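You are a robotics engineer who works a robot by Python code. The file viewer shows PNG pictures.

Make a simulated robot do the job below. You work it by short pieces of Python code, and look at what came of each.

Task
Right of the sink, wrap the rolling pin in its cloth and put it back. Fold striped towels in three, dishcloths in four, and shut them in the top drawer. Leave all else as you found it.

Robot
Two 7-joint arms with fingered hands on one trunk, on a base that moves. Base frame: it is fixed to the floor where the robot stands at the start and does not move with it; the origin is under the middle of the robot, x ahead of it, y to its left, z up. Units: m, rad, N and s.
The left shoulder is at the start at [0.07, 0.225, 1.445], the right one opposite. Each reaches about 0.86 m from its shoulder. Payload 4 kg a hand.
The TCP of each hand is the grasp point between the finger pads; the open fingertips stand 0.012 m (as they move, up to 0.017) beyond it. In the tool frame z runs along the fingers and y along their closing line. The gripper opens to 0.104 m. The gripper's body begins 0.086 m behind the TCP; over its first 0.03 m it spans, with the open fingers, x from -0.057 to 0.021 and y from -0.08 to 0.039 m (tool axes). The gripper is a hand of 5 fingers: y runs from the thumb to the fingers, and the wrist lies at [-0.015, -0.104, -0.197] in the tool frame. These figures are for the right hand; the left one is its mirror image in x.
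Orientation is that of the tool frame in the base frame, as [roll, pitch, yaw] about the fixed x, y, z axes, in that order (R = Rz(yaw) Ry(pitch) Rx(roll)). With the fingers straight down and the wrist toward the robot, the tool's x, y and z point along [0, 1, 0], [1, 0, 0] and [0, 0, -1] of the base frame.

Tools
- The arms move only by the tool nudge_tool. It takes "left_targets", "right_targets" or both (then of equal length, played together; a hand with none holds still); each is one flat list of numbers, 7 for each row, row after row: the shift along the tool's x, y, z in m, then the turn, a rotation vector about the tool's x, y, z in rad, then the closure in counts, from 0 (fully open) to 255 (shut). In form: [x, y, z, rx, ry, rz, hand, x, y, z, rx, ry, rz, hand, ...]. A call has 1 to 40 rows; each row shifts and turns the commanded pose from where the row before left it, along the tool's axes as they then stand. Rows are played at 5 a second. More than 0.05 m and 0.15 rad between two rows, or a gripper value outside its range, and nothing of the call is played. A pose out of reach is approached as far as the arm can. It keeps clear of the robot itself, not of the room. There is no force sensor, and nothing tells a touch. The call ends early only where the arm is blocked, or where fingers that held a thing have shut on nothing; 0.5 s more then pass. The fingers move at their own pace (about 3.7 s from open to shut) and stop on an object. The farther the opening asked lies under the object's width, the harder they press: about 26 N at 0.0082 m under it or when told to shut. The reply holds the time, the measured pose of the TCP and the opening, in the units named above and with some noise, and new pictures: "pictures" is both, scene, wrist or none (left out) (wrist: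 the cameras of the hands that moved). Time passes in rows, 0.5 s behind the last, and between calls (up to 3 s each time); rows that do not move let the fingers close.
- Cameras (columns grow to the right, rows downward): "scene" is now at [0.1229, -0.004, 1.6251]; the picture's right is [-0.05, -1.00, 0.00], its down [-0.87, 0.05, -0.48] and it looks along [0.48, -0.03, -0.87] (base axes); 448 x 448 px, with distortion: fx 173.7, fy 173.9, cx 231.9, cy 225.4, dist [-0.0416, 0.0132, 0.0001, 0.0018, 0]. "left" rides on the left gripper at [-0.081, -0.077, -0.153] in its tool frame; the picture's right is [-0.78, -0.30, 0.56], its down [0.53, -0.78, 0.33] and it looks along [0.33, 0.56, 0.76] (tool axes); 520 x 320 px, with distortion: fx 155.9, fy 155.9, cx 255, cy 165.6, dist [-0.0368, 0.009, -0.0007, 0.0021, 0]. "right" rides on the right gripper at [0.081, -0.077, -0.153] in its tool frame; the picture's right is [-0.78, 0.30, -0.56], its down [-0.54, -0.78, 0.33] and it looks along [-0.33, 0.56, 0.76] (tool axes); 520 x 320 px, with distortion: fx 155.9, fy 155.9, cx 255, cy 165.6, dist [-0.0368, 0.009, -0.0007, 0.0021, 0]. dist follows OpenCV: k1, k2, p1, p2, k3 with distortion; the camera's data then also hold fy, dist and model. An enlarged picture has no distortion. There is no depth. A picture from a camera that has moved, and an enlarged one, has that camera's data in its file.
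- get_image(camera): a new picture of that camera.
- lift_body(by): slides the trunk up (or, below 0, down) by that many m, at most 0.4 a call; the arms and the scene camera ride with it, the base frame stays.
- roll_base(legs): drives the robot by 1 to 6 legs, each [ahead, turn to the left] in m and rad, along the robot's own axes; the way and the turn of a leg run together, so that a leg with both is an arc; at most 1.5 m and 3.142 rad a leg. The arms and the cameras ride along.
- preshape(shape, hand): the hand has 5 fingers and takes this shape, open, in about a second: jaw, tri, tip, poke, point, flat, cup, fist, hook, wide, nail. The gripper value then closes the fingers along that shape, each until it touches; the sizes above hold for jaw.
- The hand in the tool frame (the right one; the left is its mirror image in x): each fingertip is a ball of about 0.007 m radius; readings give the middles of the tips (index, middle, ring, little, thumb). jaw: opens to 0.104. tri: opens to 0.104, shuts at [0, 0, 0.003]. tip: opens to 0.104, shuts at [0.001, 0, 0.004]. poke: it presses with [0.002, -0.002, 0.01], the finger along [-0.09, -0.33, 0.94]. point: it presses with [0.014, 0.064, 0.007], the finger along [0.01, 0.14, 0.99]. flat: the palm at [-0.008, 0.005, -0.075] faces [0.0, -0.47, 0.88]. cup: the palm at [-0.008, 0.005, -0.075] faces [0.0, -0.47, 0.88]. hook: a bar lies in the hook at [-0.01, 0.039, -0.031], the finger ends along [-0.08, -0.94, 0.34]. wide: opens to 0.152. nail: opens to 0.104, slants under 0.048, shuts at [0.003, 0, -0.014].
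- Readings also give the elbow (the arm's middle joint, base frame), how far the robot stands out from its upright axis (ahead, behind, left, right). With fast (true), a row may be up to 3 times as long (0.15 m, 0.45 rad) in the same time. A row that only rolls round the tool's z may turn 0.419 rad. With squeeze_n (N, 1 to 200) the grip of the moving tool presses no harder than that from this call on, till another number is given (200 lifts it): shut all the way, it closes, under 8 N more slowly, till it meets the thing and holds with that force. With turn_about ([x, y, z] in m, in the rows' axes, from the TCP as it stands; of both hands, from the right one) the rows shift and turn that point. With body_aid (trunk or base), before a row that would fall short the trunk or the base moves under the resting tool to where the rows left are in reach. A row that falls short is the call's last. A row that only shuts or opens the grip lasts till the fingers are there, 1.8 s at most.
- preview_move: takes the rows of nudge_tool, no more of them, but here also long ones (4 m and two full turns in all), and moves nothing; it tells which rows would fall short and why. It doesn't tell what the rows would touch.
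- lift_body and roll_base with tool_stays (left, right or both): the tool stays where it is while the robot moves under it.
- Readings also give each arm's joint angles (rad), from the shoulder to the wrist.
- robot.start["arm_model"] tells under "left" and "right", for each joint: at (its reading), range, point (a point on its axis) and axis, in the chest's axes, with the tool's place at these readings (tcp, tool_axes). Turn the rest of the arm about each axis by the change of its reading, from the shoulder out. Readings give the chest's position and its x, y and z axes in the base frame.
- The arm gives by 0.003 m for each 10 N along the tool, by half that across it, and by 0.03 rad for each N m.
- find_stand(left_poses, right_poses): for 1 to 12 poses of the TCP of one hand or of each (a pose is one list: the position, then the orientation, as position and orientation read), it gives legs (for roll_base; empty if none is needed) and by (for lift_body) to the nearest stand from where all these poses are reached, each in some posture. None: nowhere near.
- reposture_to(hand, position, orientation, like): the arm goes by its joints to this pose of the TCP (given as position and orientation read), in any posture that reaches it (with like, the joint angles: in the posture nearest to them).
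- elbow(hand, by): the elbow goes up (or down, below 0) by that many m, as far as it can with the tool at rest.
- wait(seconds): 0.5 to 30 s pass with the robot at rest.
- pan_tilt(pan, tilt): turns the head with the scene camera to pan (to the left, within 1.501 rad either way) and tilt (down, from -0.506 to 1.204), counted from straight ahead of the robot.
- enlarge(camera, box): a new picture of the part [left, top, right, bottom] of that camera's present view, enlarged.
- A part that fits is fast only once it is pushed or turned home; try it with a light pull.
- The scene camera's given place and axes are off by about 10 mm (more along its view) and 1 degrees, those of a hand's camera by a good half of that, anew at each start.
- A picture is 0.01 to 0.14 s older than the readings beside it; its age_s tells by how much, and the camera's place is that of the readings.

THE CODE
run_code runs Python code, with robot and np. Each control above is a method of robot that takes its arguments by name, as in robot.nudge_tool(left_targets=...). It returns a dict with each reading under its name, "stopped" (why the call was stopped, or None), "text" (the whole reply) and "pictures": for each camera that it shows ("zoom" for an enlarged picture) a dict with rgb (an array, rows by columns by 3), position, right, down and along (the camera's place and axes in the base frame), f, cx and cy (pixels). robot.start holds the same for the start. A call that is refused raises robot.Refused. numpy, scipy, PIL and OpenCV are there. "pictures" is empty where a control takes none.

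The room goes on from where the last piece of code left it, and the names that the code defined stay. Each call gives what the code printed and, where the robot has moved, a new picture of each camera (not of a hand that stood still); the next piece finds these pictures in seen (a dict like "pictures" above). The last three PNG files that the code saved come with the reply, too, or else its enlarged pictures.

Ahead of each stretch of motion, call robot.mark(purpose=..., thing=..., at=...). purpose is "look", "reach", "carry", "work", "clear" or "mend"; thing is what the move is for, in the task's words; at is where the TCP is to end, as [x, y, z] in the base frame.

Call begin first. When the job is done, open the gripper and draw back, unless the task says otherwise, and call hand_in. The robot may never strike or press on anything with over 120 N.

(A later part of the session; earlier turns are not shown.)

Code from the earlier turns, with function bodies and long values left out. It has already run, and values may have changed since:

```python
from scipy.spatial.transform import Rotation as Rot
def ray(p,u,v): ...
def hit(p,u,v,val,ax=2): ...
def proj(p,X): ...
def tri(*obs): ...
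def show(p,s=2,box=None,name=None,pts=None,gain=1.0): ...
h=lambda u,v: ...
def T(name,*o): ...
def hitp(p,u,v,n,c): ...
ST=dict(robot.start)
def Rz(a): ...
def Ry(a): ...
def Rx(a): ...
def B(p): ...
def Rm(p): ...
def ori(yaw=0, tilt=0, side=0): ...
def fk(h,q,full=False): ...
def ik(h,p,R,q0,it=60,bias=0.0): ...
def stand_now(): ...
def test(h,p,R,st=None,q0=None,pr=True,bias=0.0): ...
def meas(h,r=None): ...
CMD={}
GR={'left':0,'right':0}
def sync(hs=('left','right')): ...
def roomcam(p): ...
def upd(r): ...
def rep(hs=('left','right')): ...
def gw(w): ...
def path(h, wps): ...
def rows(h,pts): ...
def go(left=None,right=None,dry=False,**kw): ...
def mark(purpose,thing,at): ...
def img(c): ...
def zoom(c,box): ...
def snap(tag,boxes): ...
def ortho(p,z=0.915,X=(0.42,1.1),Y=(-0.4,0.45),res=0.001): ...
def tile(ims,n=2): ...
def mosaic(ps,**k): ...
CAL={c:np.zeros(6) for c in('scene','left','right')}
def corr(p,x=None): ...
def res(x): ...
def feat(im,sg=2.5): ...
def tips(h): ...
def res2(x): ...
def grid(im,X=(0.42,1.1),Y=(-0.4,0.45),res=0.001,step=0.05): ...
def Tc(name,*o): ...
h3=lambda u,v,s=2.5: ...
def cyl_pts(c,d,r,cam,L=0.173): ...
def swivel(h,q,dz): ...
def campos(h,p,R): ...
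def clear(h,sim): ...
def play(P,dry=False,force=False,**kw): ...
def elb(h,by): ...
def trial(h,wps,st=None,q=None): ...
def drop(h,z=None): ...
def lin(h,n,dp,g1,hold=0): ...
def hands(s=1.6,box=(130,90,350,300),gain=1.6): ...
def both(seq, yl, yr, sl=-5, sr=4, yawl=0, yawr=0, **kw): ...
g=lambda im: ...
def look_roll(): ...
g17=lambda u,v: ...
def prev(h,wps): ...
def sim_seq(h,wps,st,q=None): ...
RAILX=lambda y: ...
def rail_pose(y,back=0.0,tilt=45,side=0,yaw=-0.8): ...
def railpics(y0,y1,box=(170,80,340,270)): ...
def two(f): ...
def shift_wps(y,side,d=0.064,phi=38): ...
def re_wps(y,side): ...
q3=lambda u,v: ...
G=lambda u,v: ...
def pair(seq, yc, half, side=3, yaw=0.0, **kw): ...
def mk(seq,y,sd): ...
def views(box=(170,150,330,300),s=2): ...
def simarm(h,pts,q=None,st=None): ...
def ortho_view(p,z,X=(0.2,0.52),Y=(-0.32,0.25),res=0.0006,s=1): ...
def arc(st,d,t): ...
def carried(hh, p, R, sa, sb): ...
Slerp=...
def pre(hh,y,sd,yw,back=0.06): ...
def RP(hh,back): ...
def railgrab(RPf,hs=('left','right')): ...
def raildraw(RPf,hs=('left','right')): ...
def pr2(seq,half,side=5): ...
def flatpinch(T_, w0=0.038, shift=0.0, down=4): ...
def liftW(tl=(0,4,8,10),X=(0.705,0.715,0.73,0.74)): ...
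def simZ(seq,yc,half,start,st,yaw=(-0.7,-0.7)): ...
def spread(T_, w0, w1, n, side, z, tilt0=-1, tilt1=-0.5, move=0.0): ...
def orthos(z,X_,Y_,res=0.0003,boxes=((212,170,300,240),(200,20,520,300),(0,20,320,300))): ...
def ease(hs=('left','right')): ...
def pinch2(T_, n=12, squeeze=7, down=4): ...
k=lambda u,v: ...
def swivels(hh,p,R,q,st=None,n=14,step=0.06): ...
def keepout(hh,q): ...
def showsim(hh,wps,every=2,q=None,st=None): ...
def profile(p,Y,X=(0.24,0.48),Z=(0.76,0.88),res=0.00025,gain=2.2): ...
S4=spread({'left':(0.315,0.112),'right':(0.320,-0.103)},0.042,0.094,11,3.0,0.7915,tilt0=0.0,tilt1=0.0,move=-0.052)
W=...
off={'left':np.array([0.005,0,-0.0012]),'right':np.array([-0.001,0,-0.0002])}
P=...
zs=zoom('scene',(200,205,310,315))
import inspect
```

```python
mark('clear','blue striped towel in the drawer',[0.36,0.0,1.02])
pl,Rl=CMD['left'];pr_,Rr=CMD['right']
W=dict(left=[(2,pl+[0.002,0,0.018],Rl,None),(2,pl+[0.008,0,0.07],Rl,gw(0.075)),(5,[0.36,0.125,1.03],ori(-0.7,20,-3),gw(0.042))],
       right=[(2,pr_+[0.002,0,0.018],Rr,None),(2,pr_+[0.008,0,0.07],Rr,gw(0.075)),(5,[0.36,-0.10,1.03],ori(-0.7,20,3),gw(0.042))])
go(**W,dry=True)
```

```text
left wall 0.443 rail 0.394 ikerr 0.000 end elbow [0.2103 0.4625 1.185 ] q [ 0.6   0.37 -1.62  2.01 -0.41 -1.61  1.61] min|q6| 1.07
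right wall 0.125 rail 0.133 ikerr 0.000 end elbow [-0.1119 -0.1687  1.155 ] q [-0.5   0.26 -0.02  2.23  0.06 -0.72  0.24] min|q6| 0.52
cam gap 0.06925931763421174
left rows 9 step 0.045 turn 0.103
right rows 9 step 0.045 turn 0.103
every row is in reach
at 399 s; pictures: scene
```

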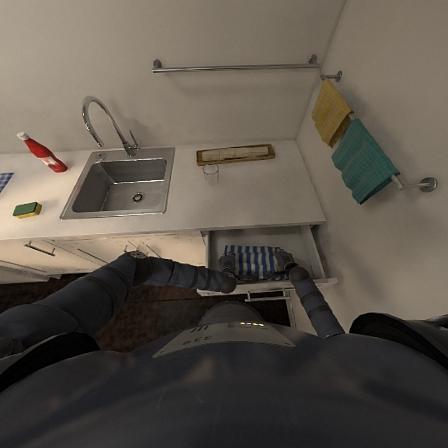

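```python
go(**W);rep()
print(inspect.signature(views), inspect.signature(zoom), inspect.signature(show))
z=zoom('scene',[195,215,335,315]) if True else None
show(z,1)
```

```text
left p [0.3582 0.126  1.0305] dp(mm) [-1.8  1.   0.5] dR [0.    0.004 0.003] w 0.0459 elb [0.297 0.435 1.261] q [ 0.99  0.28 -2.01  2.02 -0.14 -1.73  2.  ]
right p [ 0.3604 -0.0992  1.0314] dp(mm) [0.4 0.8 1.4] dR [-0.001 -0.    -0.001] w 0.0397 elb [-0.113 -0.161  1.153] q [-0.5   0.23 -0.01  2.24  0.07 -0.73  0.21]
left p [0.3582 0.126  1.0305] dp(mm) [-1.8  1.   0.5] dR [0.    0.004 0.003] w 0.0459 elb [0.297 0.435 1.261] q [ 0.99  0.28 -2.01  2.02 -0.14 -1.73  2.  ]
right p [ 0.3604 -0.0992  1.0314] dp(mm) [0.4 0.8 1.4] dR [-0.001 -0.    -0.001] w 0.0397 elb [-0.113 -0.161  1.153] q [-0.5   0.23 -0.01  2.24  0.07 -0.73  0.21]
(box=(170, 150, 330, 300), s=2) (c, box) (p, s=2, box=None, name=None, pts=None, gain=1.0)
at 402 s; pictures: scene, right, left, v265.png
```

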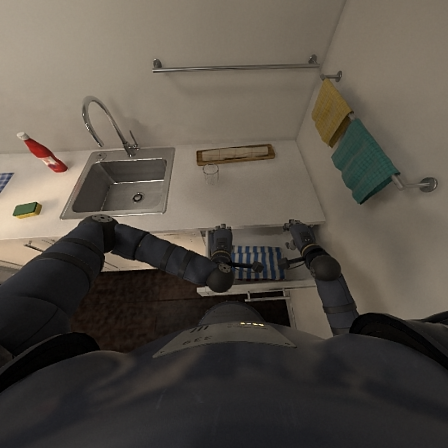

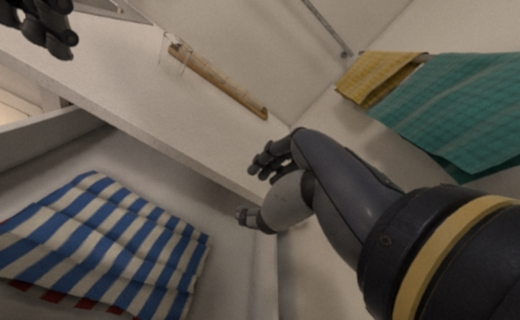

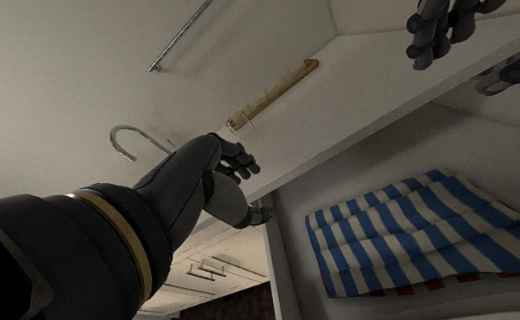

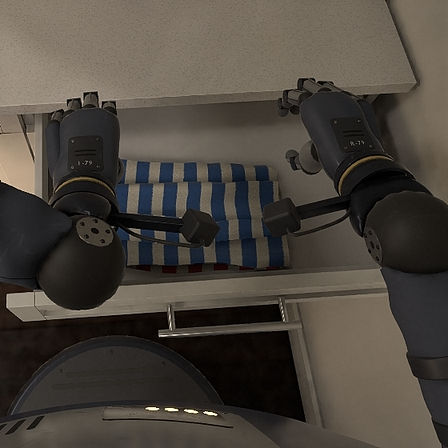

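```python
zs=zoom('scene',[300,60,448,208]);show(zs,2,gain=1.4)
zr=zoom('right',[320,20,520,220]);show(zr,2,gain=1.3)
zl=zoom('left',[290,150,520,320]);show(zl,2,gain=1.6)
for k in ['DRAW','SIDEZ','WALLY','TH']: print(k,globals()[k])
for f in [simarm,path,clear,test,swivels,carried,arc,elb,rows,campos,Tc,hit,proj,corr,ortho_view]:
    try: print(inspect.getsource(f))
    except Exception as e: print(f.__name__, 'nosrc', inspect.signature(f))
```

```text
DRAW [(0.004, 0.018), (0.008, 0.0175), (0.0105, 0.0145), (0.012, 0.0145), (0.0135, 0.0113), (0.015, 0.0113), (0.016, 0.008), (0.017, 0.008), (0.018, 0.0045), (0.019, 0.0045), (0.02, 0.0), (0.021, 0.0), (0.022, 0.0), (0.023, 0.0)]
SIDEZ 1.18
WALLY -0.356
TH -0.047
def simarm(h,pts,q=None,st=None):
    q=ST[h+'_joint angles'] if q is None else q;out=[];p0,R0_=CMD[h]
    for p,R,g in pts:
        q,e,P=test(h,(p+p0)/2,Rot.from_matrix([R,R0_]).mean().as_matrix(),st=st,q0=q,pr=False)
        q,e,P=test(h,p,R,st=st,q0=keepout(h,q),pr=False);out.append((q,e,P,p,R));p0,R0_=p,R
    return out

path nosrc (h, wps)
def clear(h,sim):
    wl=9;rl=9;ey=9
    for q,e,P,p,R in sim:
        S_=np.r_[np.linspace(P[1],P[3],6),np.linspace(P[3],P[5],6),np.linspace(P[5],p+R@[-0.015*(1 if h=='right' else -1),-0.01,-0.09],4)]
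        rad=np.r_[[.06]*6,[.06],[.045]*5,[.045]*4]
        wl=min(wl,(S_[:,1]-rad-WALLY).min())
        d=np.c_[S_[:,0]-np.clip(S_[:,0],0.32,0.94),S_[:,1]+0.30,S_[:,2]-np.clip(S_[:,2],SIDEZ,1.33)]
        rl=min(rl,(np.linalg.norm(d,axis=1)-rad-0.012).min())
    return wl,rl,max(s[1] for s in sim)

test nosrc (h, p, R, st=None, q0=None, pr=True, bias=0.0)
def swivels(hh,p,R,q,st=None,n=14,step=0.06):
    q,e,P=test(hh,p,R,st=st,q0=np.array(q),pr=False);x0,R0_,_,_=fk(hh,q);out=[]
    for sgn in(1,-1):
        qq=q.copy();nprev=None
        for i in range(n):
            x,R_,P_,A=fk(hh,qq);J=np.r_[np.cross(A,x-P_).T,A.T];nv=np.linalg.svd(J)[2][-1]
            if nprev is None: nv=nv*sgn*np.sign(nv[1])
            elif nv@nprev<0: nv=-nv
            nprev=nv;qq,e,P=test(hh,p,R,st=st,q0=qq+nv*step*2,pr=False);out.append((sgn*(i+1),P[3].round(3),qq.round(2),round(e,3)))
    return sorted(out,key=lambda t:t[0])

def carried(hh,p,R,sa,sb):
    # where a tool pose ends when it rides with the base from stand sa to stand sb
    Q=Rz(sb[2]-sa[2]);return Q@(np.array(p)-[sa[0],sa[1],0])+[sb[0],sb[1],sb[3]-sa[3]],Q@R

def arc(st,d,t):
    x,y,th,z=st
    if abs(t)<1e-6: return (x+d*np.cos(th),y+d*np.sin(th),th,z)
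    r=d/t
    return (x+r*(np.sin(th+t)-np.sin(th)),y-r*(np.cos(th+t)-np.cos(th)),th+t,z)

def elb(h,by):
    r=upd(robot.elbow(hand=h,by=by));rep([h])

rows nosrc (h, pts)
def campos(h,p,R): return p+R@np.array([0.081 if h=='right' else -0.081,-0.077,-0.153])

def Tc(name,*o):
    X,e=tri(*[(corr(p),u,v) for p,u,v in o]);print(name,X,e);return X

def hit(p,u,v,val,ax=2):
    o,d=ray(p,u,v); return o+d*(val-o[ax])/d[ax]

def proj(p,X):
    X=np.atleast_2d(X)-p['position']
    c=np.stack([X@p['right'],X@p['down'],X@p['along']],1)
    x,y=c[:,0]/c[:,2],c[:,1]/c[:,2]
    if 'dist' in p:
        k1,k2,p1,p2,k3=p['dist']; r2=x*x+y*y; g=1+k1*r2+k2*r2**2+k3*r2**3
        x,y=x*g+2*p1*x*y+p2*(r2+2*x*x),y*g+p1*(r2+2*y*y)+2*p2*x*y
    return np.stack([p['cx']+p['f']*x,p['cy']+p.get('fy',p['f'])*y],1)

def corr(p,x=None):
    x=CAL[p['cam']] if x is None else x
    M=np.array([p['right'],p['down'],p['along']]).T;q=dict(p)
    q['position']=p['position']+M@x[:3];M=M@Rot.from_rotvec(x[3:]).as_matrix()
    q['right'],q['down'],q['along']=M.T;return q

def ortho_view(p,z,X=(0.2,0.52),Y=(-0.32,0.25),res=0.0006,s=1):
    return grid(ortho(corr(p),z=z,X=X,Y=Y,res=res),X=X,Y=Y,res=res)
at 402 s; pictures: v266.png, v267.png, v268.png
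```

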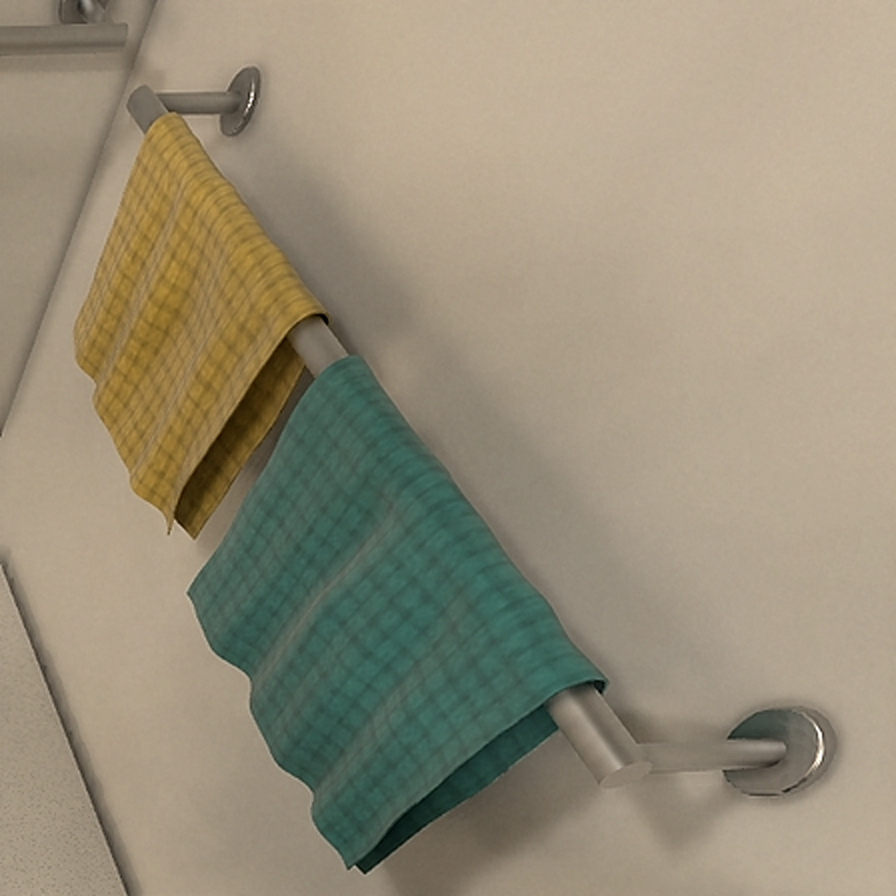

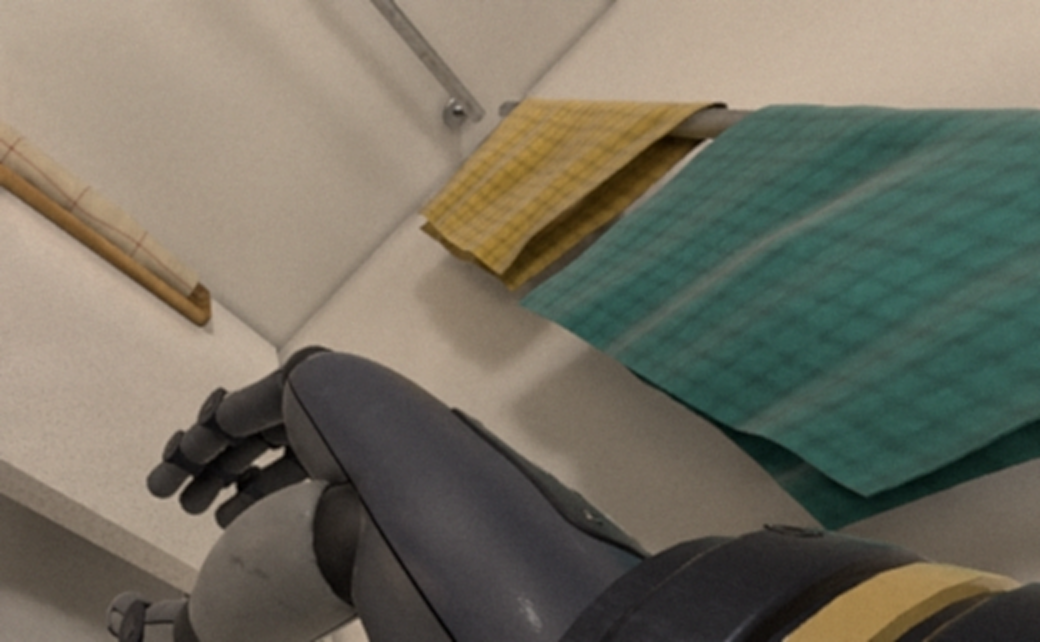

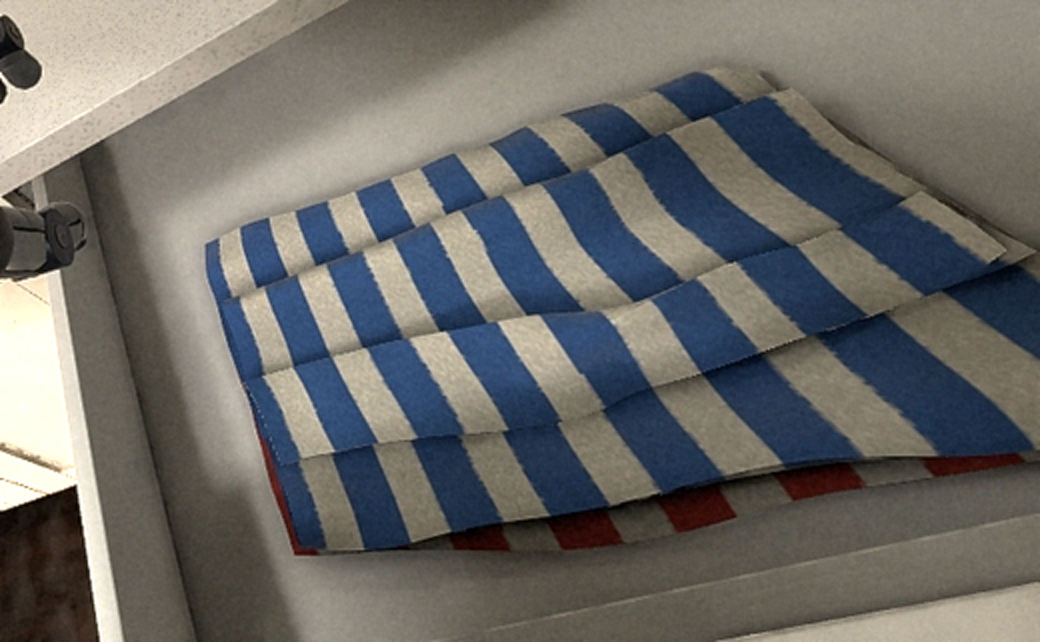

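```python
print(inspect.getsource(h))
Tc('g near front',(zs,*h(350,868)),(zr,*h(868,495)))
Tc('g near back',(zs,*h(362,873)),(zr,*h(832,528)))
Tc('g far front',(zs,*h(189,594)),(zr,*h(522,303)))
Tc('y near front',(zs,*h(170,530)),(zr,*h(500,275)))
Tc('y near back',(zs,*h(192,538)),(zr,*h(511,290)))
Tc('y far front',(zs,*h(75,335)),(zr,*h(421,215)))
Tc('y near top',(zs,*h(325,318)),(zr,*h(722,103)))
Tc('g far top',(zs,*h(345,357)),(zr,*h(765,106)))
Tc('y far top',(zs,*h(165,114)),(zr,*h(525,99)))
Tc('rail far end',(zs,*h(140,96)),(zr,*h(503,108)))
for nm,uv in dict(gntop=(598,682),railend=(625,773)).items(): print(nm,hit(corr(zs),*h(*uv),1.327 if nm=='gntop' else 1.319,2))
r=robot.get_image(camera='scene');print(r['text'][:1500])
print({k:v for k,v in ST.items()})
```

```text
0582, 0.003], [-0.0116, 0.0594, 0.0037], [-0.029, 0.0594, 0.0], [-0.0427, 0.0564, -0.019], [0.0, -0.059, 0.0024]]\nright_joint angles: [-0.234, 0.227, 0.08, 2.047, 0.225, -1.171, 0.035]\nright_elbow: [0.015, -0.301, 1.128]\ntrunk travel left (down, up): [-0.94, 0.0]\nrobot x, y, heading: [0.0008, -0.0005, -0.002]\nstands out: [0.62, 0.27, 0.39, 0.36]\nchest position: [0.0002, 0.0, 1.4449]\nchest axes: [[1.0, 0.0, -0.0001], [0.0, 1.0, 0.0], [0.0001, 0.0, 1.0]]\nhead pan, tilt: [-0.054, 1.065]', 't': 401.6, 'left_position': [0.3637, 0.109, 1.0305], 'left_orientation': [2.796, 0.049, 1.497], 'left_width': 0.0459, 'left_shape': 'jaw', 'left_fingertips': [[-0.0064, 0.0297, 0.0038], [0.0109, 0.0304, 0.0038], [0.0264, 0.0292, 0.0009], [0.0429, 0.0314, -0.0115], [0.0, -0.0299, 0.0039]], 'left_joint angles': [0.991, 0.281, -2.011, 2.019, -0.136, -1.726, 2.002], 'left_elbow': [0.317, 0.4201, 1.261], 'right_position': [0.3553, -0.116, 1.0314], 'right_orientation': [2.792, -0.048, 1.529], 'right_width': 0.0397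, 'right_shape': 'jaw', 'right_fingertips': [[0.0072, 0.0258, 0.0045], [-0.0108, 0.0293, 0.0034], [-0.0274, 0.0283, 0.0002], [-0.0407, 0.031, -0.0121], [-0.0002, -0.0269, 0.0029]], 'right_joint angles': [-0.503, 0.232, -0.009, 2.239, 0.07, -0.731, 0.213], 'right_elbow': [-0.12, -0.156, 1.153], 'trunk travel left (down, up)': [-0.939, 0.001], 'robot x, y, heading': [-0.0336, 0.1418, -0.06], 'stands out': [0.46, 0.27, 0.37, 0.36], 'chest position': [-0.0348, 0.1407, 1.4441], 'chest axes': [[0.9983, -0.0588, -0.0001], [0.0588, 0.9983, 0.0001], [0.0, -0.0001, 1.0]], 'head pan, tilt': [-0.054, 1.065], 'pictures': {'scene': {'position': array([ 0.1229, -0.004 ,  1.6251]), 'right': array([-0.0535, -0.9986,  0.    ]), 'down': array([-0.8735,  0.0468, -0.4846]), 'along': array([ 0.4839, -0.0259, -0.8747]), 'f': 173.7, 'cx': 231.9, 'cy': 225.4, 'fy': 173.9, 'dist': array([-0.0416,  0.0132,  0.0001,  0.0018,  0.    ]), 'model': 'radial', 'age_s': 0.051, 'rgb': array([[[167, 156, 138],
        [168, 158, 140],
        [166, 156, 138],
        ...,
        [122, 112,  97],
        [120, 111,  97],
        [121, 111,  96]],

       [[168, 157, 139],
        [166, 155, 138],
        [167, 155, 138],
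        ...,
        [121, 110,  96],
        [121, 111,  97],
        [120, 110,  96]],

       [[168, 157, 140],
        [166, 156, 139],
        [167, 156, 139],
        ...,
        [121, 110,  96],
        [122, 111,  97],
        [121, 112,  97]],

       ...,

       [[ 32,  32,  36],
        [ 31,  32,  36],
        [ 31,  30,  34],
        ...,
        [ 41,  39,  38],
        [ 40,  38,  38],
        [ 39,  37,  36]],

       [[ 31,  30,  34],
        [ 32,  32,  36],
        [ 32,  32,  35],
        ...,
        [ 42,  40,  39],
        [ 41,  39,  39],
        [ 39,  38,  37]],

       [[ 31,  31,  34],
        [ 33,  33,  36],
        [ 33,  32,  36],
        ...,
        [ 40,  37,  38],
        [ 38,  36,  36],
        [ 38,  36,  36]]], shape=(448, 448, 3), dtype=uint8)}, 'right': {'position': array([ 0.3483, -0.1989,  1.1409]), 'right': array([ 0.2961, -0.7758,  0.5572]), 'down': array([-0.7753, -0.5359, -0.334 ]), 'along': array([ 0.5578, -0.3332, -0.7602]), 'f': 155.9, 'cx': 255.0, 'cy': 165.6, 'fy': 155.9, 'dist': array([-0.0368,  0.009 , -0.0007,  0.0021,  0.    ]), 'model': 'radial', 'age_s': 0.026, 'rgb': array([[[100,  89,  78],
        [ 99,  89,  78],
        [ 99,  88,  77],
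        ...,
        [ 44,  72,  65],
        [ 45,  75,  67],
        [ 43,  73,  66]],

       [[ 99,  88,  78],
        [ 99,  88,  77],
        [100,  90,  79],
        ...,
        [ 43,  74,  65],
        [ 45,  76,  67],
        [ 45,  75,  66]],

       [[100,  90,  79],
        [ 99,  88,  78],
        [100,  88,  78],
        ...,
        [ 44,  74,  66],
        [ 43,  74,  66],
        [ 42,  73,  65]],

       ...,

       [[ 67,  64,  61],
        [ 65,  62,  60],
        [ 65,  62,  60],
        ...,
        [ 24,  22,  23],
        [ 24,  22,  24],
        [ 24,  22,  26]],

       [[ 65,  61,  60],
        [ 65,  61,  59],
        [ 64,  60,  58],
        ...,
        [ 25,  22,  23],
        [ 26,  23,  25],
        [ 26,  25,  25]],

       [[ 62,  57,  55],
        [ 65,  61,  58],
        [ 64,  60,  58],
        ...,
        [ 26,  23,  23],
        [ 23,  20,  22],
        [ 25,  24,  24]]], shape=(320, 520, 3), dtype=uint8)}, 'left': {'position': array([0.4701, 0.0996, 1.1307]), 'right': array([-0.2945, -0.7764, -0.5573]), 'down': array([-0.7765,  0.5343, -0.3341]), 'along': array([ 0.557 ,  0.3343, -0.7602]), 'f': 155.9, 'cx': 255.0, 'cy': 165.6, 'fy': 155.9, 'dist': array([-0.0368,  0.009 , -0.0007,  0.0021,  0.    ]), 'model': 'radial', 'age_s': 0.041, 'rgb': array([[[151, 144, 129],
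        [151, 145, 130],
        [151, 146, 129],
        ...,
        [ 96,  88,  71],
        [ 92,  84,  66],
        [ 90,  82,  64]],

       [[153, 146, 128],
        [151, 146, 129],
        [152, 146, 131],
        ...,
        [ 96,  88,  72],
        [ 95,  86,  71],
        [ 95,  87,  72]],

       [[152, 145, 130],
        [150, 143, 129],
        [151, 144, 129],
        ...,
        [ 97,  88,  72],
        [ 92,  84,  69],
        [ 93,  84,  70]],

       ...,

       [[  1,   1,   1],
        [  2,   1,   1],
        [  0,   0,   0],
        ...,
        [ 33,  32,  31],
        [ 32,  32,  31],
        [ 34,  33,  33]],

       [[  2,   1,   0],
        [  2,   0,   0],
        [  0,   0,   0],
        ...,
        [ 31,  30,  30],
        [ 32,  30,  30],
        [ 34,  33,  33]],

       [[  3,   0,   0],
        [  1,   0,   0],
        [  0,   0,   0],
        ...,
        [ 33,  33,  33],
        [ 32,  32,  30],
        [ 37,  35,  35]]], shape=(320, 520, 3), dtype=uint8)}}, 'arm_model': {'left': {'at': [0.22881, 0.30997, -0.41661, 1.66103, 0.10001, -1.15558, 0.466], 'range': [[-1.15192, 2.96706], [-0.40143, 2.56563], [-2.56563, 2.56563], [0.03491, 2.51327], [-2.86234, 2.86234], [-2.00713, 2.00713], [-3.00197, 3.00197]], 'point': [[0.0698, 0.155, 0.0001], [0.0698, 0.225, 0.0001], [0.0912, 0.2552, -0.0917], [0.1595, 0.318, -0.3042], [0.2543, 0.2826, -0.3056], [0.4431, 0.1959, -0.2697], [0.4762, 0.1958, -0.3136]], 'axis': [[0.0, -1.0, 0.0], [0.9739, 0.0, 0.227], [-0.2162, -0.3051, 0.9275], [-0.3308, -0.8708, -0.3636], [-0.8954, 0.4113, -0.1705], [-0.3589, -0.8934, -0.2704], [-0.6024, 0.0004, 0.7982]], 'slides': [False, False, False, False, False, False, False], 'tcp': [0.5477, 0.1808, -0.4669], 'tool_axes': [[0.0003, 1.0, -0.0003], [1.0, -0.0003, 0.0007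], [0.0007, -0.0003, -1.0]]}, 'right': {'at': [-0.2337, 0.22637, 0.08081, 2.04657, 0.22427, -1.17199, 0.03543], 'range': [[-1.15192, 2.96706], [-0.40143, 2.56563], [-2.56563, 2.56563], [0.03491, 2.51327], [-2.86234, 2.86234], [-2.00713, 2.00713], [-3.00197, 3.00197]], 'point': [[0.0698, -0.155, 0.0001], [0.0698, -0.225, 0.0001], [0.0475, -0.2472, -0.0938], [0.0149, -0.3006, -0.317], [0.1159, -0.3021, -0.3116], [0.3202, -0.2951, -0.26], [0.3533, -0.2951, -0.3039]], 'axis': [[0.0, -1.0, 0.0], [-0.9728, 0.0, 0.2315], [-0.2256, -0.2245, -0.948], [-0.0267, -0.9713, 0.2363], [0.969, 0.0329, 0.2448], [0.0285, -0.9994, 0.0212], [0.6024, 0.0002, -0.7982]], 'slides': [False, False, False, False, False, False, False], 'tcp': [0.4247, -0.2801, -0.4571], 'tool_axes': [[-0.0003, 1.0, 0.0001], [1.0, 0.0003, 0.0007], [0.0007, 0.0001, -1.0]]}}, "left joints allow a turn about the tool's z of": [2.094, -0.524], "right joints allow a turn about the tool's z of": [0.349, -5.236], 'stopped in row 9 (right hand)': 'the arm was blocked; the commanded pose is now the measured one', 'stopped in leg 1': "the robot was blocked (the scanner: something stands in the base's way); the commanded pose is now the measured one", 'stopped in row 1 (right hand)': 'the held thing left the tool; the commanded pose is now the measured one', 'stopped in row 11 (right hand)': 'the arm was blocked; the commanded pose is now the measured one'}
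at 402 s; pictures: none, as the robot has not moved
```

```python
Tc('g near front',(zs,*h(350,868)),(zr,*h(868,495)))
Tc('g near back',(zs,*h(362,873)),(zr,*h(832,528)))
Tc('g far front',(zs,*h(189,594)),(zr,*h(522,303)))
Tc('y near front',(zs,*h(170,530)),(zr,*h(500,275)))
Tc('y near back',(zs,*h(192,538)),(zr,*h(511,290)))
Tc('y far front',(zs,*h(75,335)),(zr,*h(421,215)))
Tc('y near top',(zs,*h(325,318)),(zr,*h(722,103)))
Tc('g far top',(zs,*h(345,357)),(zr,*h(765,106)))
Tc('y far top',(zs,*h(165,114)),(zr,*h(525,99)))
Tc('rail far end',(zs,*h(140,96)),(zr,*h(503,108)))
for nm,uv in dict(gntop=(598,682),railend=(625,773)).items(): print(nm,hit(corr(zs),*h(*uv),1.327 if nm=='gntop' else 1.319,2))
print(CAL); print(stand_now())
```

```text
g near front [ 0.381  -0.2834  1.1967] [0.0004, 0.0004]
g near back [ 0.3847 -0.2997  1.1851] [0.0008, 0.0008]
g far front [ 0.6073 -0.2866  1.1833] [0.0008, 0.0008]
y near front [ 0.661  -0.2894  1.1902] [0.0007, 0.0007]
y near back [ 0.6547 -0.303   1.1881] [0.0007, 0.0007]
y far front [ 0.8827 -0.2921  1.1953] [0.002, 0.002]
y near top [ 0.6439 -0.2935  1.3303] [0.0028, 0.0028]
g far top [ 0.6105 -0.2917  1.3287] [0.0021, 0.0021]
y far top [ 0.8913 -0.2937  1.3272] [0.0032, 0.0032]
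rail far end [ 0.9371 -0.2981  1.3204] [0.0011, 0.0011]
gntop [ 0.3783 -0.2996  1.327 ]
railend [ 0.3372 -0.2945  1.319 ]
{'scene': array([ 0.0028, -0.0139,  0.0044,  0.0002,  0.0033,  0.0047]), 'left': array([-0.0031,  0.0032, -0.0122, -0.0048,  0.0002,  0.0029]), 'right': array([ 0.0033,  0.0049,  0.0021, -0.0063,  0.0084,  0.0065])}
(np.float64(-0.041372036094559354), np.float64(0.13890962756191697), np.float64(-0.0118321590416832), np.float64(1.4441000000000002))
at 402 s; pictures: none, as the robot has not moved
```

```python
def srail(X): return -0.2975-0.006*(X-0.34)
def two(xc,half,Y,Z,tilt,side,yaw=-90.7):
    # poses of both hands facing the right wall
    return {'left':(np.array([xc+half,Y-0.012*half,Z]),ori(yaw,tilt,-side)),'right':(np.array([xc-half,Y+0.012*half,Z]),ori(yaw,tilt,side))}
def chain(hh,poses,st,q=None,n=4):
    q=np.array(ST[hh+'_joint angles']) if q is None else q
    p0,R0=carried(hh,*CMD[hh],stand_now(),st);out=[]
    for p,R in poses:
        sl=Slerp([0,1],Rot.from_matrix([R0,R]))
        for i in range(1,n+1):
            q,e,P=test(hh,p0+(p-p0)*i/n,sl(i/n).as_matrix(),st=st,q0=keepout(hh,q),pr=False)
        out.append((q,e,P));p0,R0=p,R
    return out
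T=two(0.494,0.084,-0.298,1.319,18,11)
print({k:(v[0],v[1].round(2)) for k,v in T.items()})
print(np.linalg.norm(campos('left',*T['left'])-campos('right',*T['right'])))
import time
def evalstand(st,xc,tilt=18):
    s=''
    for hh in ('left','right'):
        ps=[two(xc,0.084,-0.28,1.40,tilt,11)[hh],two(xc,0.084,srail(xc),1.319,tilt,11)[hh],two(0.64,0.084,-0.2,1.1,25,11)[hh],two(0.64,0.084,-0.15,0.93,35,11)[hh]]
        o=chain(hh,ps,st)
        s+=' | %s e %.3f q6 %s q4 %s elbY %.2f elbz %.2f'%(hh[0],max(a[1] for a in o),np.round([a[0][5] for a in o],1),np.round([a[0][3] for a in o],1),min(a[2][3][1] for a in o),min(a[2][3][2] for a in o))
    print(np.round(st[:2],2),round(np.degrees(st[2])),xc,s)
t0=time.time()
for st in [(0.08,0.30,-50),(0.12,0.28,-60),(0.17,0.19,-50),(0.17,0.22,-60),(0.17,0.15,-45),(0.19,0.24,-70),(0.19,0.20,-50)]:
    for xc in (0.494,0.768):
        evalstand((st[0],st[1],np.radians(st[2]),1.444),xc)
print(time.time()-t0)
```

```text
{'left': (array([ 0.578, -0.299,  1.319]), array([[ 0.98, -0.01, -0.19],
       [-0.07, -0.95, -0.3 ],
       [-0.18,  0.31, -0.93]])), 'right': (array([ 0.41 , -0.297,  1.319]), array([[ 0.98, -0.01,  0.19],
       [ 0.05, -0.95, -0.31],
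       [ 0.18,  0.31, -0.93]]))}
0.06737605038784562
[0.08 0.3 ] -50 0.494  | l e 0.088 q6 [-0.9 -0.8 -0.9 -1. ] q4 [0.6 0.5 0.  0. ] elbY 0.15 elbz 1.26 | r e 0.165 q6 [-1.9 -1.8 -1.5 -1.3] q4 [1.6 1.6 0.8 0.2] elbY -0.09 elbz 1.23
[0.08 0.3 ] -50 0.768  | l e 0.154 q6 [1.  0.9 0.8 0.9] q4 [0.2 0.2 0.2 0.2] elbY 0.17 elbz 1.27 | r e 1.154 q6 [-1.3 -1.2  1.9  2. ] q4 [0.3 0.3 0.2 0. ] elbY -0.05 elbz 1.15
[0.12 0.28] -60 0.494  | l e 0.023 q6 [-0.7 -0.6 -0.6 -1. ] q4 [1.2 1.2 0.9 0. ] elbY 0.17 elbz 1.24 | r e 0.177 q6 [-1.9 -1.9 -1.5 -1.2] q4 [1.6 1.6 0.8 0. ] elbY -0.16 elbz 1.21
[0.12 0.28] -60 0.768  | l e 1.302 q6 [1.2 1.1 2.  0.9] q4 [0.  0.  0.  0.2] elbY 0.11 elbz 1.25 | r e 0.235 q6 [-1.3 -1.2 -1.5 -1.2] q4 [0.  0.  0.8 0. ] elbY -0.08 elbz 1.21
[0.17 0.19] -50 0.494  | l e 0.000 q6 [-0.6 -0.5 -0.5 -0.8] q4 [1.6 1.5 1.3 0.6] elbY 0.16 elbz 1.20 | r e 0.023 q6 [-2.  -1.8 -1.7 -1.6] q4 [2.1 2.1 1.4 0.6] elbY -0.09 elbz 1.17
[0.17 0.19] -50 0.768  | l e 0.027 q6 [-1.2 -1.1 -0.4 -0.8] q4 [0.3 0.3 1.3 0.6] elbY 0.09 elbz 1.20 | r e 0.002 q6 [-1.7 -1.6 -1.9 -1.6] q4 [0.7 0.8 1.4 0.6] elbY -0.21 elbz 1.19
[0.17 0.22] -60 0.494  | l e 0.000 q6 [-0.6 -0.5 -0.4 -0.7] q4 [1.6 1.6 1.3 0.8] elbY 0.16 elbz 1.20 | r e 0.089 q6 [-2.  -1.8 -1.7 -1.4] q4 [1.9 1.9 1.2 0.3] elbY -0.16 elbz 1.19
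[0.17 0.22] -60 0.768  | l e 1.386 q6 [-1.3 -1.2 -2.  -2. ] q4 [0. 0. 0. 0.] elbY -0.04 elbz 1.34 | r e 0.126 q6 [-1.4 -1.3 -1.8 -1.4] q4 [0.3 0.3 1.2 0.3] elbY -0.15 elbz 1.19
[0.17 0.15] -45 0.494  | l e 0.000 q6 [-0.6 -0.5 -0.5 -0.8] q4 [1.6 1.6 1.3 0.7] elbY 0.16 elbz 1.20 | r e 0.051 q6 [-2.  -1.9 -1.7 -1.7] q4 [2.2 2.3 1.5 0.6] elbY -0.12 elbz 1.15
[0.17 0.15] -45 0.768  | l e 0.021 q6 [1.2 1.1 0.4 0.8] q4 [0.2 0.2 1.3 0.7] elbY 0.07 elbz 1.25 | r e 0.003 q6 [-1.9 -1.8 -1.9 -1.7] q4 [1.  1.  1.5 0.6] elbY -0.24 elbz 1.18
[0.19 0.24] -70 0.494  | l e 0.000 q6 [-0.7 -0.5 -0.3 -0.6] q4 [1.8 1.7 1.5 1. ] elbY 0.15 elbz 1.20 | r e 0.129 q6 [-2.  -1.8 -1.6 -1.3] q4 [1.8 1.8 1.1 0.3] elbY -0.23 elbz 1.18
[0.19 0.24] -70 0.768  | l e 0.000 q6 [-1.  -0.9 -0.2 -0.6] q4 [0.7 0.6 1.5 1. ] elbY 0.11 elbz 1.21 | r e 0.233 q6 [-1.4 -1.3 -1.6 -1.3] q4 [0.3 0.3 1.1 0.3] elbY -0.13 elbz 1.18
[0.19 0.2 ] -50 0.494  | l e 0.000 q6 [-0.6 -0.5 -0.4 -0.7] q4 [1.6 1.5 1.3 0.7] elbY 0.16 elbz 1.19 | r e 0.017 q6 [-2.  -1.8 -1.7 -1.7] q4 [2.2 2.2 1.5 0.7] elbY -0.08 elbz 1.16
[0.19 0.2 ] -50 0.768  | l e 0.020 q6 [-1.2 -1.1 -0.3 -0.7] q4 [0.2 0.2 1.3 0.7] elbY 0.09 elbz 1.20 | r e 0.000 q6 [-1.8 -1.6 -1.9 -1.7] q4 [0.9 0.9 1.5 0.7] elbY -0.21 elbz 1.18
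14.045879364013672
at 402 s; pictures: none, as the robot has not moved
```

```python
def two(xc,half,Y,Z,tilt,sL=11,sR=11,yL=-90.7,yR=-90.7,back=0.0):
    d=ori(-90.7,tilt,0)[:,2]*back
    return {'left':(np.array([xc+half,Y-0.012*half,Z])-d,ori(yL,tilt,-sL)),'right':(np.array([xc-half,Y+0.012*half,Z])-d,ori(yR,tilt,sR))}
def ev(st,xc,tilt,**k):
    s=''
    for hh in ('left','right'):
        ps=[two(xc,0.084,srail(xc),1.319,tilt,back=0.045,**k)[hh],two(xc,0.084,srail(xc),1.319,tilt,**k)[hh]]
        o=chain(hh,ps,st,n=3)
        s+=' | %s e %.3f q6 %s q4 %s elb %s q2 %.2f'%(hh[0],max(a[1] for a in o),np.round([a[0][5] for a in o],2),np.round([a[0][3] for a in o],2),o[-1][2][3].round(2),o[-1][0][1])
    print(np.round(st[:2],2),round(np.degrees(st[2])),xc,tilt,s)
for st in [(0.08,0.30,-50),(0.10,0.25,-55),(0.12,0.30,-65),(0.17,0.25,-60),(0.19,0.2,-55)]:
    for t in (20,30):
        ev((st[0],st[1],np.radians(st[2]),1.444),0.494,t,sL=6,sR=16)
for st in [(0.19,0.20,-50),(0.19,0.2,-55),(0.19,0.2,-60),(0.17,0.15,-50),(0.17,0.17,-55),(0.2,0.24,-60)]:
    for t in (20,30):
        ev((st[0],st[1],np.radians(st[2]),1.444),0.768,t,sL=6,sR=16)
```

```text
[0.08 0.3 ] -50 0.494 20  | l e 0.000 q6 [-0.68 -0.65] q4 [0.8 0.7] elb [0.54 0.17 1.46] q2 0.18 | r e 0.000 q6 [-1.84 -1.78] q4 [1.7  1.68] elb [ 0.1  -0.13  1.26] q2 0.13
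[0.08 0.3 ] -50 0.494 30  | l e 0.000 q6 [0.36 0.37] q4 [1.02 0.88] elb [0.52 0.16 1.54] q2 0.11 | r e 0.000 q6 [-1.74 -1.71] q4 [1.77 1.73] elb [ 0.09 -0.13  1.25] q2 0.17
[0.1  0.25] -55 0.494 20  | l e 0.000 q6 [-0.51 -0.44] q4 [1.3  1.25] elb [0.61 0.17 1.5 ] q2 0.54 | r e 0.000 q6 [-1.96 -1.79] q4 [1.79 1.77] elb [ 0.14 -0.11  1.23] q2 -0.13
[0.1  0.25] -55 0.494 30  | l e 0.000 q6 [0.14 0.12] q4 [1.45 1.36] elb [0.6  0.17 1.56] q2 0.46 | r e 0.000 q6 [-1.87 -1.79] q4 [1.85 1.81] elb [ 0.1  -0.15  1.24] q2 0.05
[0.12 0.3 ] -65 0.494 20  | l e 0.000 q6 [-0.49 -0.42] q4 [1.34 1.29] elb [0.64 0.17 1.51] q2 0.66 | r e 0.000 q6 [-1.78 -1.69] q4 [1.58 1.55] elb [ 0.07 -0.14  1.31] q2 0.07
[0.12 0.3 ] -65 0.494 30  | l e 0.000 q6 [0.04 0.  ] q4 [1.49 1.4 ] elb [0.63 0.18 1.55] q2 0.63 | r e 0.000 q6 [-1.7  -1.65] q4 [1.66 1.61] elb [ 0.06 -0.14  1.3 ] q2 0.09
[0.17 0.25] -60 0.494 20  | l e 0.000 q6 [-0.49 -0.42] q4 [1.58 1.54] elb [0.69 0.16 1.52] q2 0.63 | r e 0.000 q6 [-1.99 -1.79] q4 [1.96 1.94] elb [ 0.17 -0.08  1.2 ] q2 -0.16
[0.17 0.25] -60 0.494 30  | l e 0.000 q6 [-0.26 -0.26] q4 [1.72 1.64] elb [0.7  0.18 1.51] q2 0.69 | r e 0.000 q6 [-1.87 -1.79] q4 [2.02 1.98] elb [ 0.12 -0.13  1.21] q2 0.08
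[0.19 0.2 ] -55 0.494 20  | l e 0.000 q6 [-0.51 -0.46] q4 [1.73 1.69] elb [0.71 0.15 1.52] q2 0.62 | r e 0.000 q6 [-2.01 -1.79] q4 [2.18 2.18] elb [ 0.23 -0.06  1.18] q2 -0.32
[0.19 0.2 ] -55 0.494 30  | l e 0.000 q6 [-0.35 -0.35] q4 [1.86 1.78] elb [0.72 0.17 1.5 ] q2 0.69 | r e 0.000 q6 [-2.01 -1.79] q4 [2.24 2.21] elb [ 0.18 -0.1   1.16] q2 -0.09
[0.19 0.2 ] -50 0.768 20  | l e 0.004 q6 [0.98 0.99] q4 [0.33 0.19] elb [0.66 0.08 1.46] q2 0.20 | r e 0.000 q6 [-1.77 -1.64] q4 [1.07 1.06] elb [ 0.32 -0.21  1.45] q2 -0.11
[0.19 0.2 ] -50 0.768 30  | l e 0.000 q6 [0.76 0.79] q4 [0.68 0.5 ] elb [0.68 0.11 1.49] q2 0.32 | r e 0.000 q6 [-1.77 -1.7 ] q4 [1.12 1.09] elb [ 0.32 -0.2   1.42] q2 -0.14
[0.19 0.2 ] -55 0.768 20  | l e 0.000 q6 [0.83 0.82] q4 [0.64 0.55] elb [0.69 0.09 1.51] q2 0.41 | r e 0.000 q6 [-1.7  -1.57] q4 [0.93 0.92] elb [ 0.31 -0.18  1.44] q2 -0.26
[0.19 0.2 ] -55 0.768 30  | l e 0.000 q6 [0.69 0.7 ] q4 [0.85 0.73] elb [0.7  0.12 1.51] q2 0.50 | r e 0.000 q6 [-1.71 -1.62] q4 [0.99 0.96] elb [ 0.31 -0.18  1.42] q2 -0.28
[0.19 0.2 ] -60 0.768 20  | l e 0.000 q6 [0.76 0.73] q4 [0.81 0.75] elb [0.71 0.11 1.53] q2 0.59 | r e 0.034 q6 [-1.59 -1.48] q4 [0.77 0.75] elb [ 0.31 -0.16  1.45] q2 -0.40
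[0.19 0.2 ] -60 0.768 30  | l e 0.000 q6 [0.63 0.63] q4 [0.98 0.88] elb [0.72 0.13 1.52] q2 0.68 | r e 0.038 q6 [-1.63 -1.52] q4 [0.85 0.81] elb [ 0.31 -0.16  1.43] q2 -0.40
[0.17 0.15] -50 0.768 20  | l e 0.000 q6 [0.9  0.89] q4 [0.61 0.52] elb [0.67 0.08 1.5 ] q2 0.38 | r e 0.004 q6 [-1.8  -1.69] q4 [0.99 0.99] elb [ 0.32 -0.23  1.44] q2 -0.24
[0.17 0.15] -50 0.768 30  | l e 0.000 q6 [0.77 0.77] q4 [0.82 0.7 ] elb [0.68 0.11 1.51] q2 0.47 | r e 0.005 q6 [-1.8  -1.74] q4 [1.03 1.01] elb [ 0.32 -0.22  1.42] q2 -0.27
[0.17 0.17] -55 0.768 20  | l e 0.000 q6 [0.86 0.84] q4 [0.67 0.59] elb [0.68 0.09 1.51] q2 0.48 | r e 0.018 q6 [-1.68 -1.57] q4 [0.82 0.81] elb [ 0.31 -0.18  1.44] q2 -0.37
[0.17 0.17] -55 0.768 30  | l e 0.000 q6 [0.73 0.73] q4 [0.86 0.75] elb [0.69 0.11 1.51] q2 0.57 | r e 0.032 q6 [-1.71 -1.62] q4 [0.87 0.84] elb [ 0.31 -0.18  1.42] q2 -0.39
[0.2  0.24] -60 0.768 20  | l e 0.000 q6 [0.81 0.81] q4 [0.62 0.52] elb [0.69 0.1  1.5 ] q2 0.45 | r e 0.011 q6 [-1.54 -1.42] q4 [0.75 0.73] elb [ 0.31 -0.13  1.44] q2 -0.36
[0.2  0.24] -60 0.768 30  | l e 0.000 q6 [0.65 0.66] q4 [0.85 0.72] elb [0.71 0.13 1.51] q2 0.55 | r e 0.008 q6 [-1.56 -1.46] q4 [0.85 0.79] elb [ 0.31 -0.13  1.42] q2 -0.36
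at 402 s; pictures: none, as the robot has not moved
```

```python
from scipy.optimize import minimize
S1=(0.125,0.335,np.radians(-56),1.444);S2=(0.195,0.232,np.radians(-56),1.444)
for t in (20,25):
    ev(S1,0.497,t,sL=8.5,sR=8.5);ev(S2,0.768,t,sL=8.5,sR=8.5)
def colclear(st):
    pts=np.array([(x,y) for x in(-0.045,-0.12,-0.22) for y in np.linspace(-0.12,0.12,7)]);c,s=np.cos(st[2]),np.sin(st[2])
    Wp=np.c_[st[0]+c*pts[:,0]-s*pts[:,1],st[1]+s*pts[:,0]+c*pts[:,1]]
    d1=np.hypot(np.clip(0.20-Wp[:,0],0,9),np.clip(Wp[:,1]-0.263,0,9));d2=np.hypot(np.clip(0.162-Wp[:,0],0,9),np.clip(Wp[:,1]-0.065,0,9))
    return min(d1.min(),d2.min())
def runlegs(legs,st=None):
    st=stand_now() if st is None else st;tr=[]
    for d,t in legs:
        for i in range(10): st=arc(st,d/10,t/10);tr.append(st)
    return tr
def cost(x):
    tr=runlegs(x.reshape(-1,2));e=np.array(tr[-1][:3])-S1[:3]
    return 3000*(e[0]**2+e[1]**2)+300*e[2]**2+0.3*np.abs(x[1::2]).sum()+np.abs(x[::2]).sum()+0.1*(x[1::2]**2).sum()+2000*max(0,0.03-min(colclear(s) for s in tr))**2
res=minimize(cost,[0.03,1.0,0.18,0,0.06,-2.0],method='SLSQP',bounds=[(0,0.4),(-3,3)]*3)
legs=res.x.reshape(-1,2);tr=runlegs(legs);print(legs.round(3),np.round(tr[-1],3),min(colclear(s) for s in tr),colclear(S2))
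```

```text
[0.12 0.34] -56 0.497 20  | l e 0.000 q6 [-0.63 -0.6 ] q4 [0.89 0.79] elb [0.59 0.17 1.46] q2 0.26 | r e 0.000 q6 [-1.84 -1.77] q4 [1.57 1.55] elb [ 0.12 -0.1   1.28] q2 0.09
[0.2  0.23] -56 0.768 20  | l e 0.007 q6 [1.04 0.98] q4 [0.23 0.23] elb [0.67 0.08 1.47] q2 0.30 | r e 0.023 q6 [-1.61 -1.51] q4 [0.63 0.61] elb [ 0.33 -0.12  1.45] q2 -0.39
[0.12 0.34] -56 0.497 25  | l e 0.000 q6 [-0.48 -0.46] q4 [1.01 0.89] elb [0.6  0.19 1.46] q2 0.32 | r e 0.000 q6 [-1.8  -1.74] q4 [1.62 1.58] elb [ 0.12 -0.1   1.27] q2 0.11
[0.2  0.23] -56 0.768 25  | l e 0.000 q6 [0.87 0.93] q4 [0.52 0.28] elb [0.68 0.09 1.47] q2 0.33 | r e 0.025 q6 [-1.64 -1.54] q4 [0.7  0.66] elb [ 0.33 -0.12  1.44] q2 -0.38
[[ 0.     1.014]
 [ 0.257 -0.274]
 [ 0.    -1.705]] [ 0.125  0.334 -0.976  1.444] 0.028777364444528664 0.028674406903806737
at 402 s; pictures: none, as the robot has not moved
```

```python
sx,sy=stand_now()[:2]
def probe(hh,pts):
    rw=rows(hh,[(np.array(p,float),R,200.) for p,R in pts]);t=robot.preview_move(**{hh+'_targets':rw.ravel().tolist()})['text'];return t.split('\n')[0]
xs=np.arange(0.16,-0.26,-0.02)
pts=[([0.33,0.14,0.85],ori(0,-10,0)),([0.25,0.14,0.82],ori(0,-45,0))]+[([sx+x,sy,0.82],ori(0,-45,0)) for x in xs]
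print(probe('left',pts));print(list(zip(range(3,30),xs.round(2))))
```

```text
left hand would fall short: row 13, 14, 15, 16, 17, 18, 19, 20, 21, 22, 23 (row 13: the arm would meet the robot's body; short by 0.019 m and 0.0 rad; no clear posture reaches the last pose from here; it does with the base 0.1 m ahead and 0.0 to the left; with body_aid the robot looks for a place from which the rows are in reach)
[(3, np.float64(0.16)), (4, np.float64(0.14)), (5, np.float64(0.12)), (6, np.float64(0.1)), (7, np.float64(0.08)), (8, np.float64(0.06)), (9, np.float64(0.04)), (10, np.float64(0.02)), (11, np.float64(0.0)), (12, np.float64(-0.02)), (13, np.float64(-0.04)), (14, np.float64(-0.06)), (15, np.float64(-0.08)), (16, np.float64(-0.1)), (17, np.float64(-0.12)), (18, np.float64(-0.14)), (19, np.float64(-0.16)), (20, np.float64(-0.18)), (21, np.float64(-0.2)), (22, np.float64(-0.22)), (23, np.float64(-0.24))]
at 402 s; pictures: scene
```

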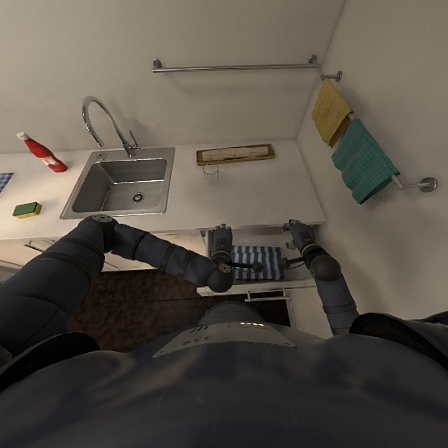

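```python
import re
for dy in (0.06,0.10,0.13,0.16,0.19):
    pts=[([0.33,sy+dy,0.85],ori(0,-10,0)),([0.25,sy+dy,0.82],ori(0,-45,0))]+[([sx+x,sy+dy,0.82],ori(0,-45,0)) for x in xs]
    t=probe('left',pts);m=re.search(r'\(row (\d+): ([^;]*); short by ([\d.]+)',t)
    print(dy, (xs[int(m.group(1))-3].round(3)+float(m.group(3)),m.group(2)) if m else t[:100])
ys=np.arange(0.36,0.0,-0.02)
for dx in (-0.06,-0.12,-0.18):
    pts=[([0.25,sy+0.3,0.9],ori(-30,10,0)),([0.05,sy+0.36,0.85],ori(-90,30,0))]+[([sx+dx,sy+y,0.85],ori(-90,45,0)) for y in ys]
    t=probe('left',pts);m=re.search(r'\(row (\d+): ([^;]*); short by ([\d.]+)',t)
    print(dx, (ys[int(m.group(1))-3].round(3)+float(m.group(3)),m.group(2)) if m else t[:100])
```

```text
0.06 (np.float64(-0.02), "the arm would meet the robot's body")
0.1 (np.float64(-0.066), "the arm would meet the robot's body")
0.13 every row is in reach
0.16 every row is in reach
0.19 every row is in reach
-0.06 (np.float64(0.117), "the arm would meet the robot's body")
-0.12 (np.float64(0.389), 'the arm is stretched')
-0.18 (np.float64(0.426), 'the arm is stretched')
at 402 s; pictures: scene
```

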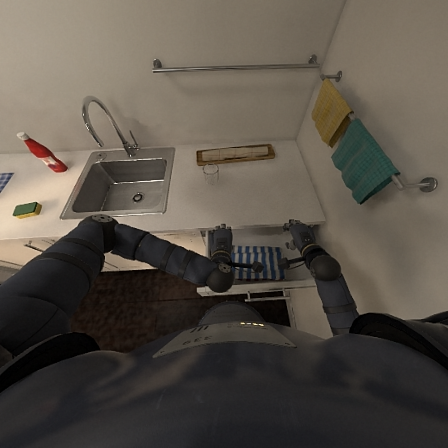

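```python
def colclear(st):
    pts=np.array([(x,y) for x in(-0.06,-0.09,-0.12,-0.17,-0.22) for y in np.linspace(-0.075,0.075,16)]);c,s=np.cos(st[2]),np.sin(st[2])
    Wp=np.c_[st[0]+c*pts[:,0]-s*pts[:,1],st[1]+s*pts[:,0]+c*pts[:,1]]
    d1=np.hypot(np.clip(0.20-Wp[:,0],0,9),np.clip(Wp[:,1]-0.263,0,9));d2=np.hypot(np.clip(0.162-Wp[:,0],0,9),np.clip(Wp[:,1]-0.065,0,9))
    return min(d1.min(),d2.min())
def wristd(hh,p,R,st):
    sg=1 if hh=='left' else -1;c,s=np.cos(st[2]),np.sin(st[2]);S=np.array([st[0]+0.07*c-sg*0.225*s,st[1]+0.07*s+sg*0.225*c,st[3]])
    return np.linalg.norm(p+R@[0.015*sg,-0.104,-0.197]-S)
out=[]
T=two(0.766,0.089,srail(0.77),1.319,22,8.5,8.5)
for X in np.arange(0.12,0.206,0.005):
    for Y in np.arange(0.10,0.27,0.01):
        for a in range(-62,-38,2):
            st=(X,Y,np.radians(a),1.444)
            if colclear(st)<0.025: continue
            dl,dr=wristd('left',*T['left'],st),wristd('right',*T['right'],st);out.append((max(dl,dr+0.03),dl,dr,X,Y,a,colclear(st)))
out.sort();print(np.round(out[:12],3))
```

```text
[[  0.63    0.63    0.589   0.16    0.1   -46.      0.028]
 [  0.631   0.627   0.601   0.155   0.1   -48.      0.029]
 [  0.632   0.632   0.602   0.155   0.11  -48.      0.029]
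 [  0.633   0.633   0.577   0.165   0.1   -44.      0.026]
 [  0.634   0.634   0.594   0.155   0.1   -46.      0.033]
 [  0.635   0.635   0.589   0.16    0.11  -46.      0.028]
 [  0.636   0.631   0.606   0.15    0.1   -48.      0.034]
 [  0.637   0.637   0.607   0.15    0.11  -48.      0.034]
 [  0.637   0.637   0.582   0.16    0.1   -44.      0.031]
 [  0.638   0.638   0.603   0.155   0.12  -48.      0.029]
 [  0.638   0.638   0.604   0.205   0.23  -56.      0.03 ]
 [  0.638   0.638   0.599   0.15    0.1   -46.      0.038]]
at 402 s; pictures: none, as the robot has not moved
```

```python
S1=(0.128,0.33,np.radians(-55),1.444);S2=(0.2,0.227,np.radians(-55),1.444)
res=minimize(cost,[0.03,1.0,0.18,0,0.06,-2.0],method='SLSQP',bounds=[(0.03,0.4),(-3,3),(0,0.4),(-3,3),(0.04,0.4),(-3,3)])
legs=res.x.reshape(-1,2);tr=runlegs(legs);print(legs.round(3),np.round(tr[-1],3),min(colclear(s) for s in tr),colclear(S2))
assert min(colclear(s) for s in tr)>0.03
mark('reach','green dishcloth on the side rail',[0.497,-0.28,1.365])
r=upd(robot.roll_base(legs=legs.round(4).tolist()));sync();print(r['stopped'],stand_now());rep()
```

```text
[[ 0.03   1.02 ]
 [ 0.208  0.   ]
 [ 0.04  -1.967]] [ 0.129  0.329 -0.959  1.444] 0.0737838604759194 0.030819240471492336
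None (np.float64(0.12831074775249143), np.float64(0.3326957799720287), np.float64(-0.9439204685854496), np.float64(1.4441000000000002))
left p [0.3557 0.0031 1.0297] dp(mm) [0. 0. 0.] dR [0. 0. 0.] w 0.0425 elb [0.566 0.238 1.26 ] q [ 0.99  0.28 -2.    2.01 -0.14 -1.72  2.  ]
right p [ 0.1771 -0.1322  1.0305] dp(mm) [0. 0. 0.] dR [0. 0. 0.] w 0.0403 elb [-0.156  0.209  1.153] q [-0.5   0.24 -0.01  2.23  0.08 -0.73  0.22]
at 410 s; pictures: scene, right, left
```

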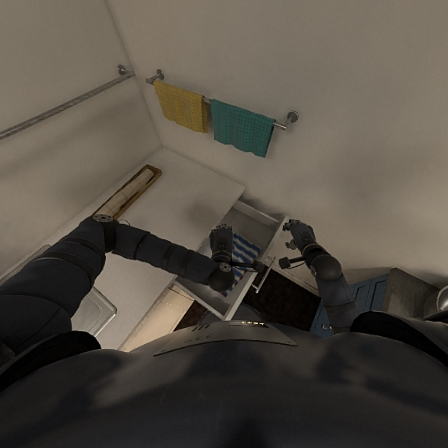

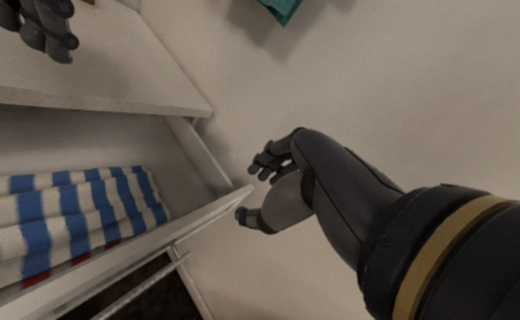

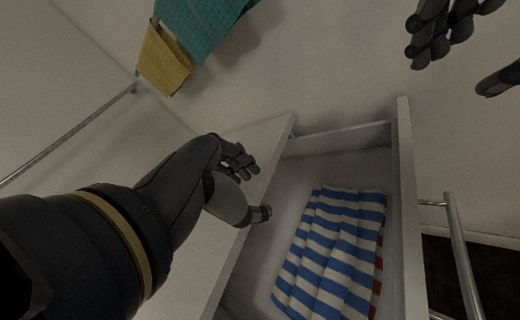

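```python
zs_old=zs
zs=zoom('scene',[140,45,305,175]);show(zs,2,gain=1.7);print(zs['rgb'].shape)
zd=zoom('left',[255,90,455,320]);show(zd,1,gain=1.8)
```

```text
(448, 448, 3)
at 410 s; pictures: v269.png, v270.png
```

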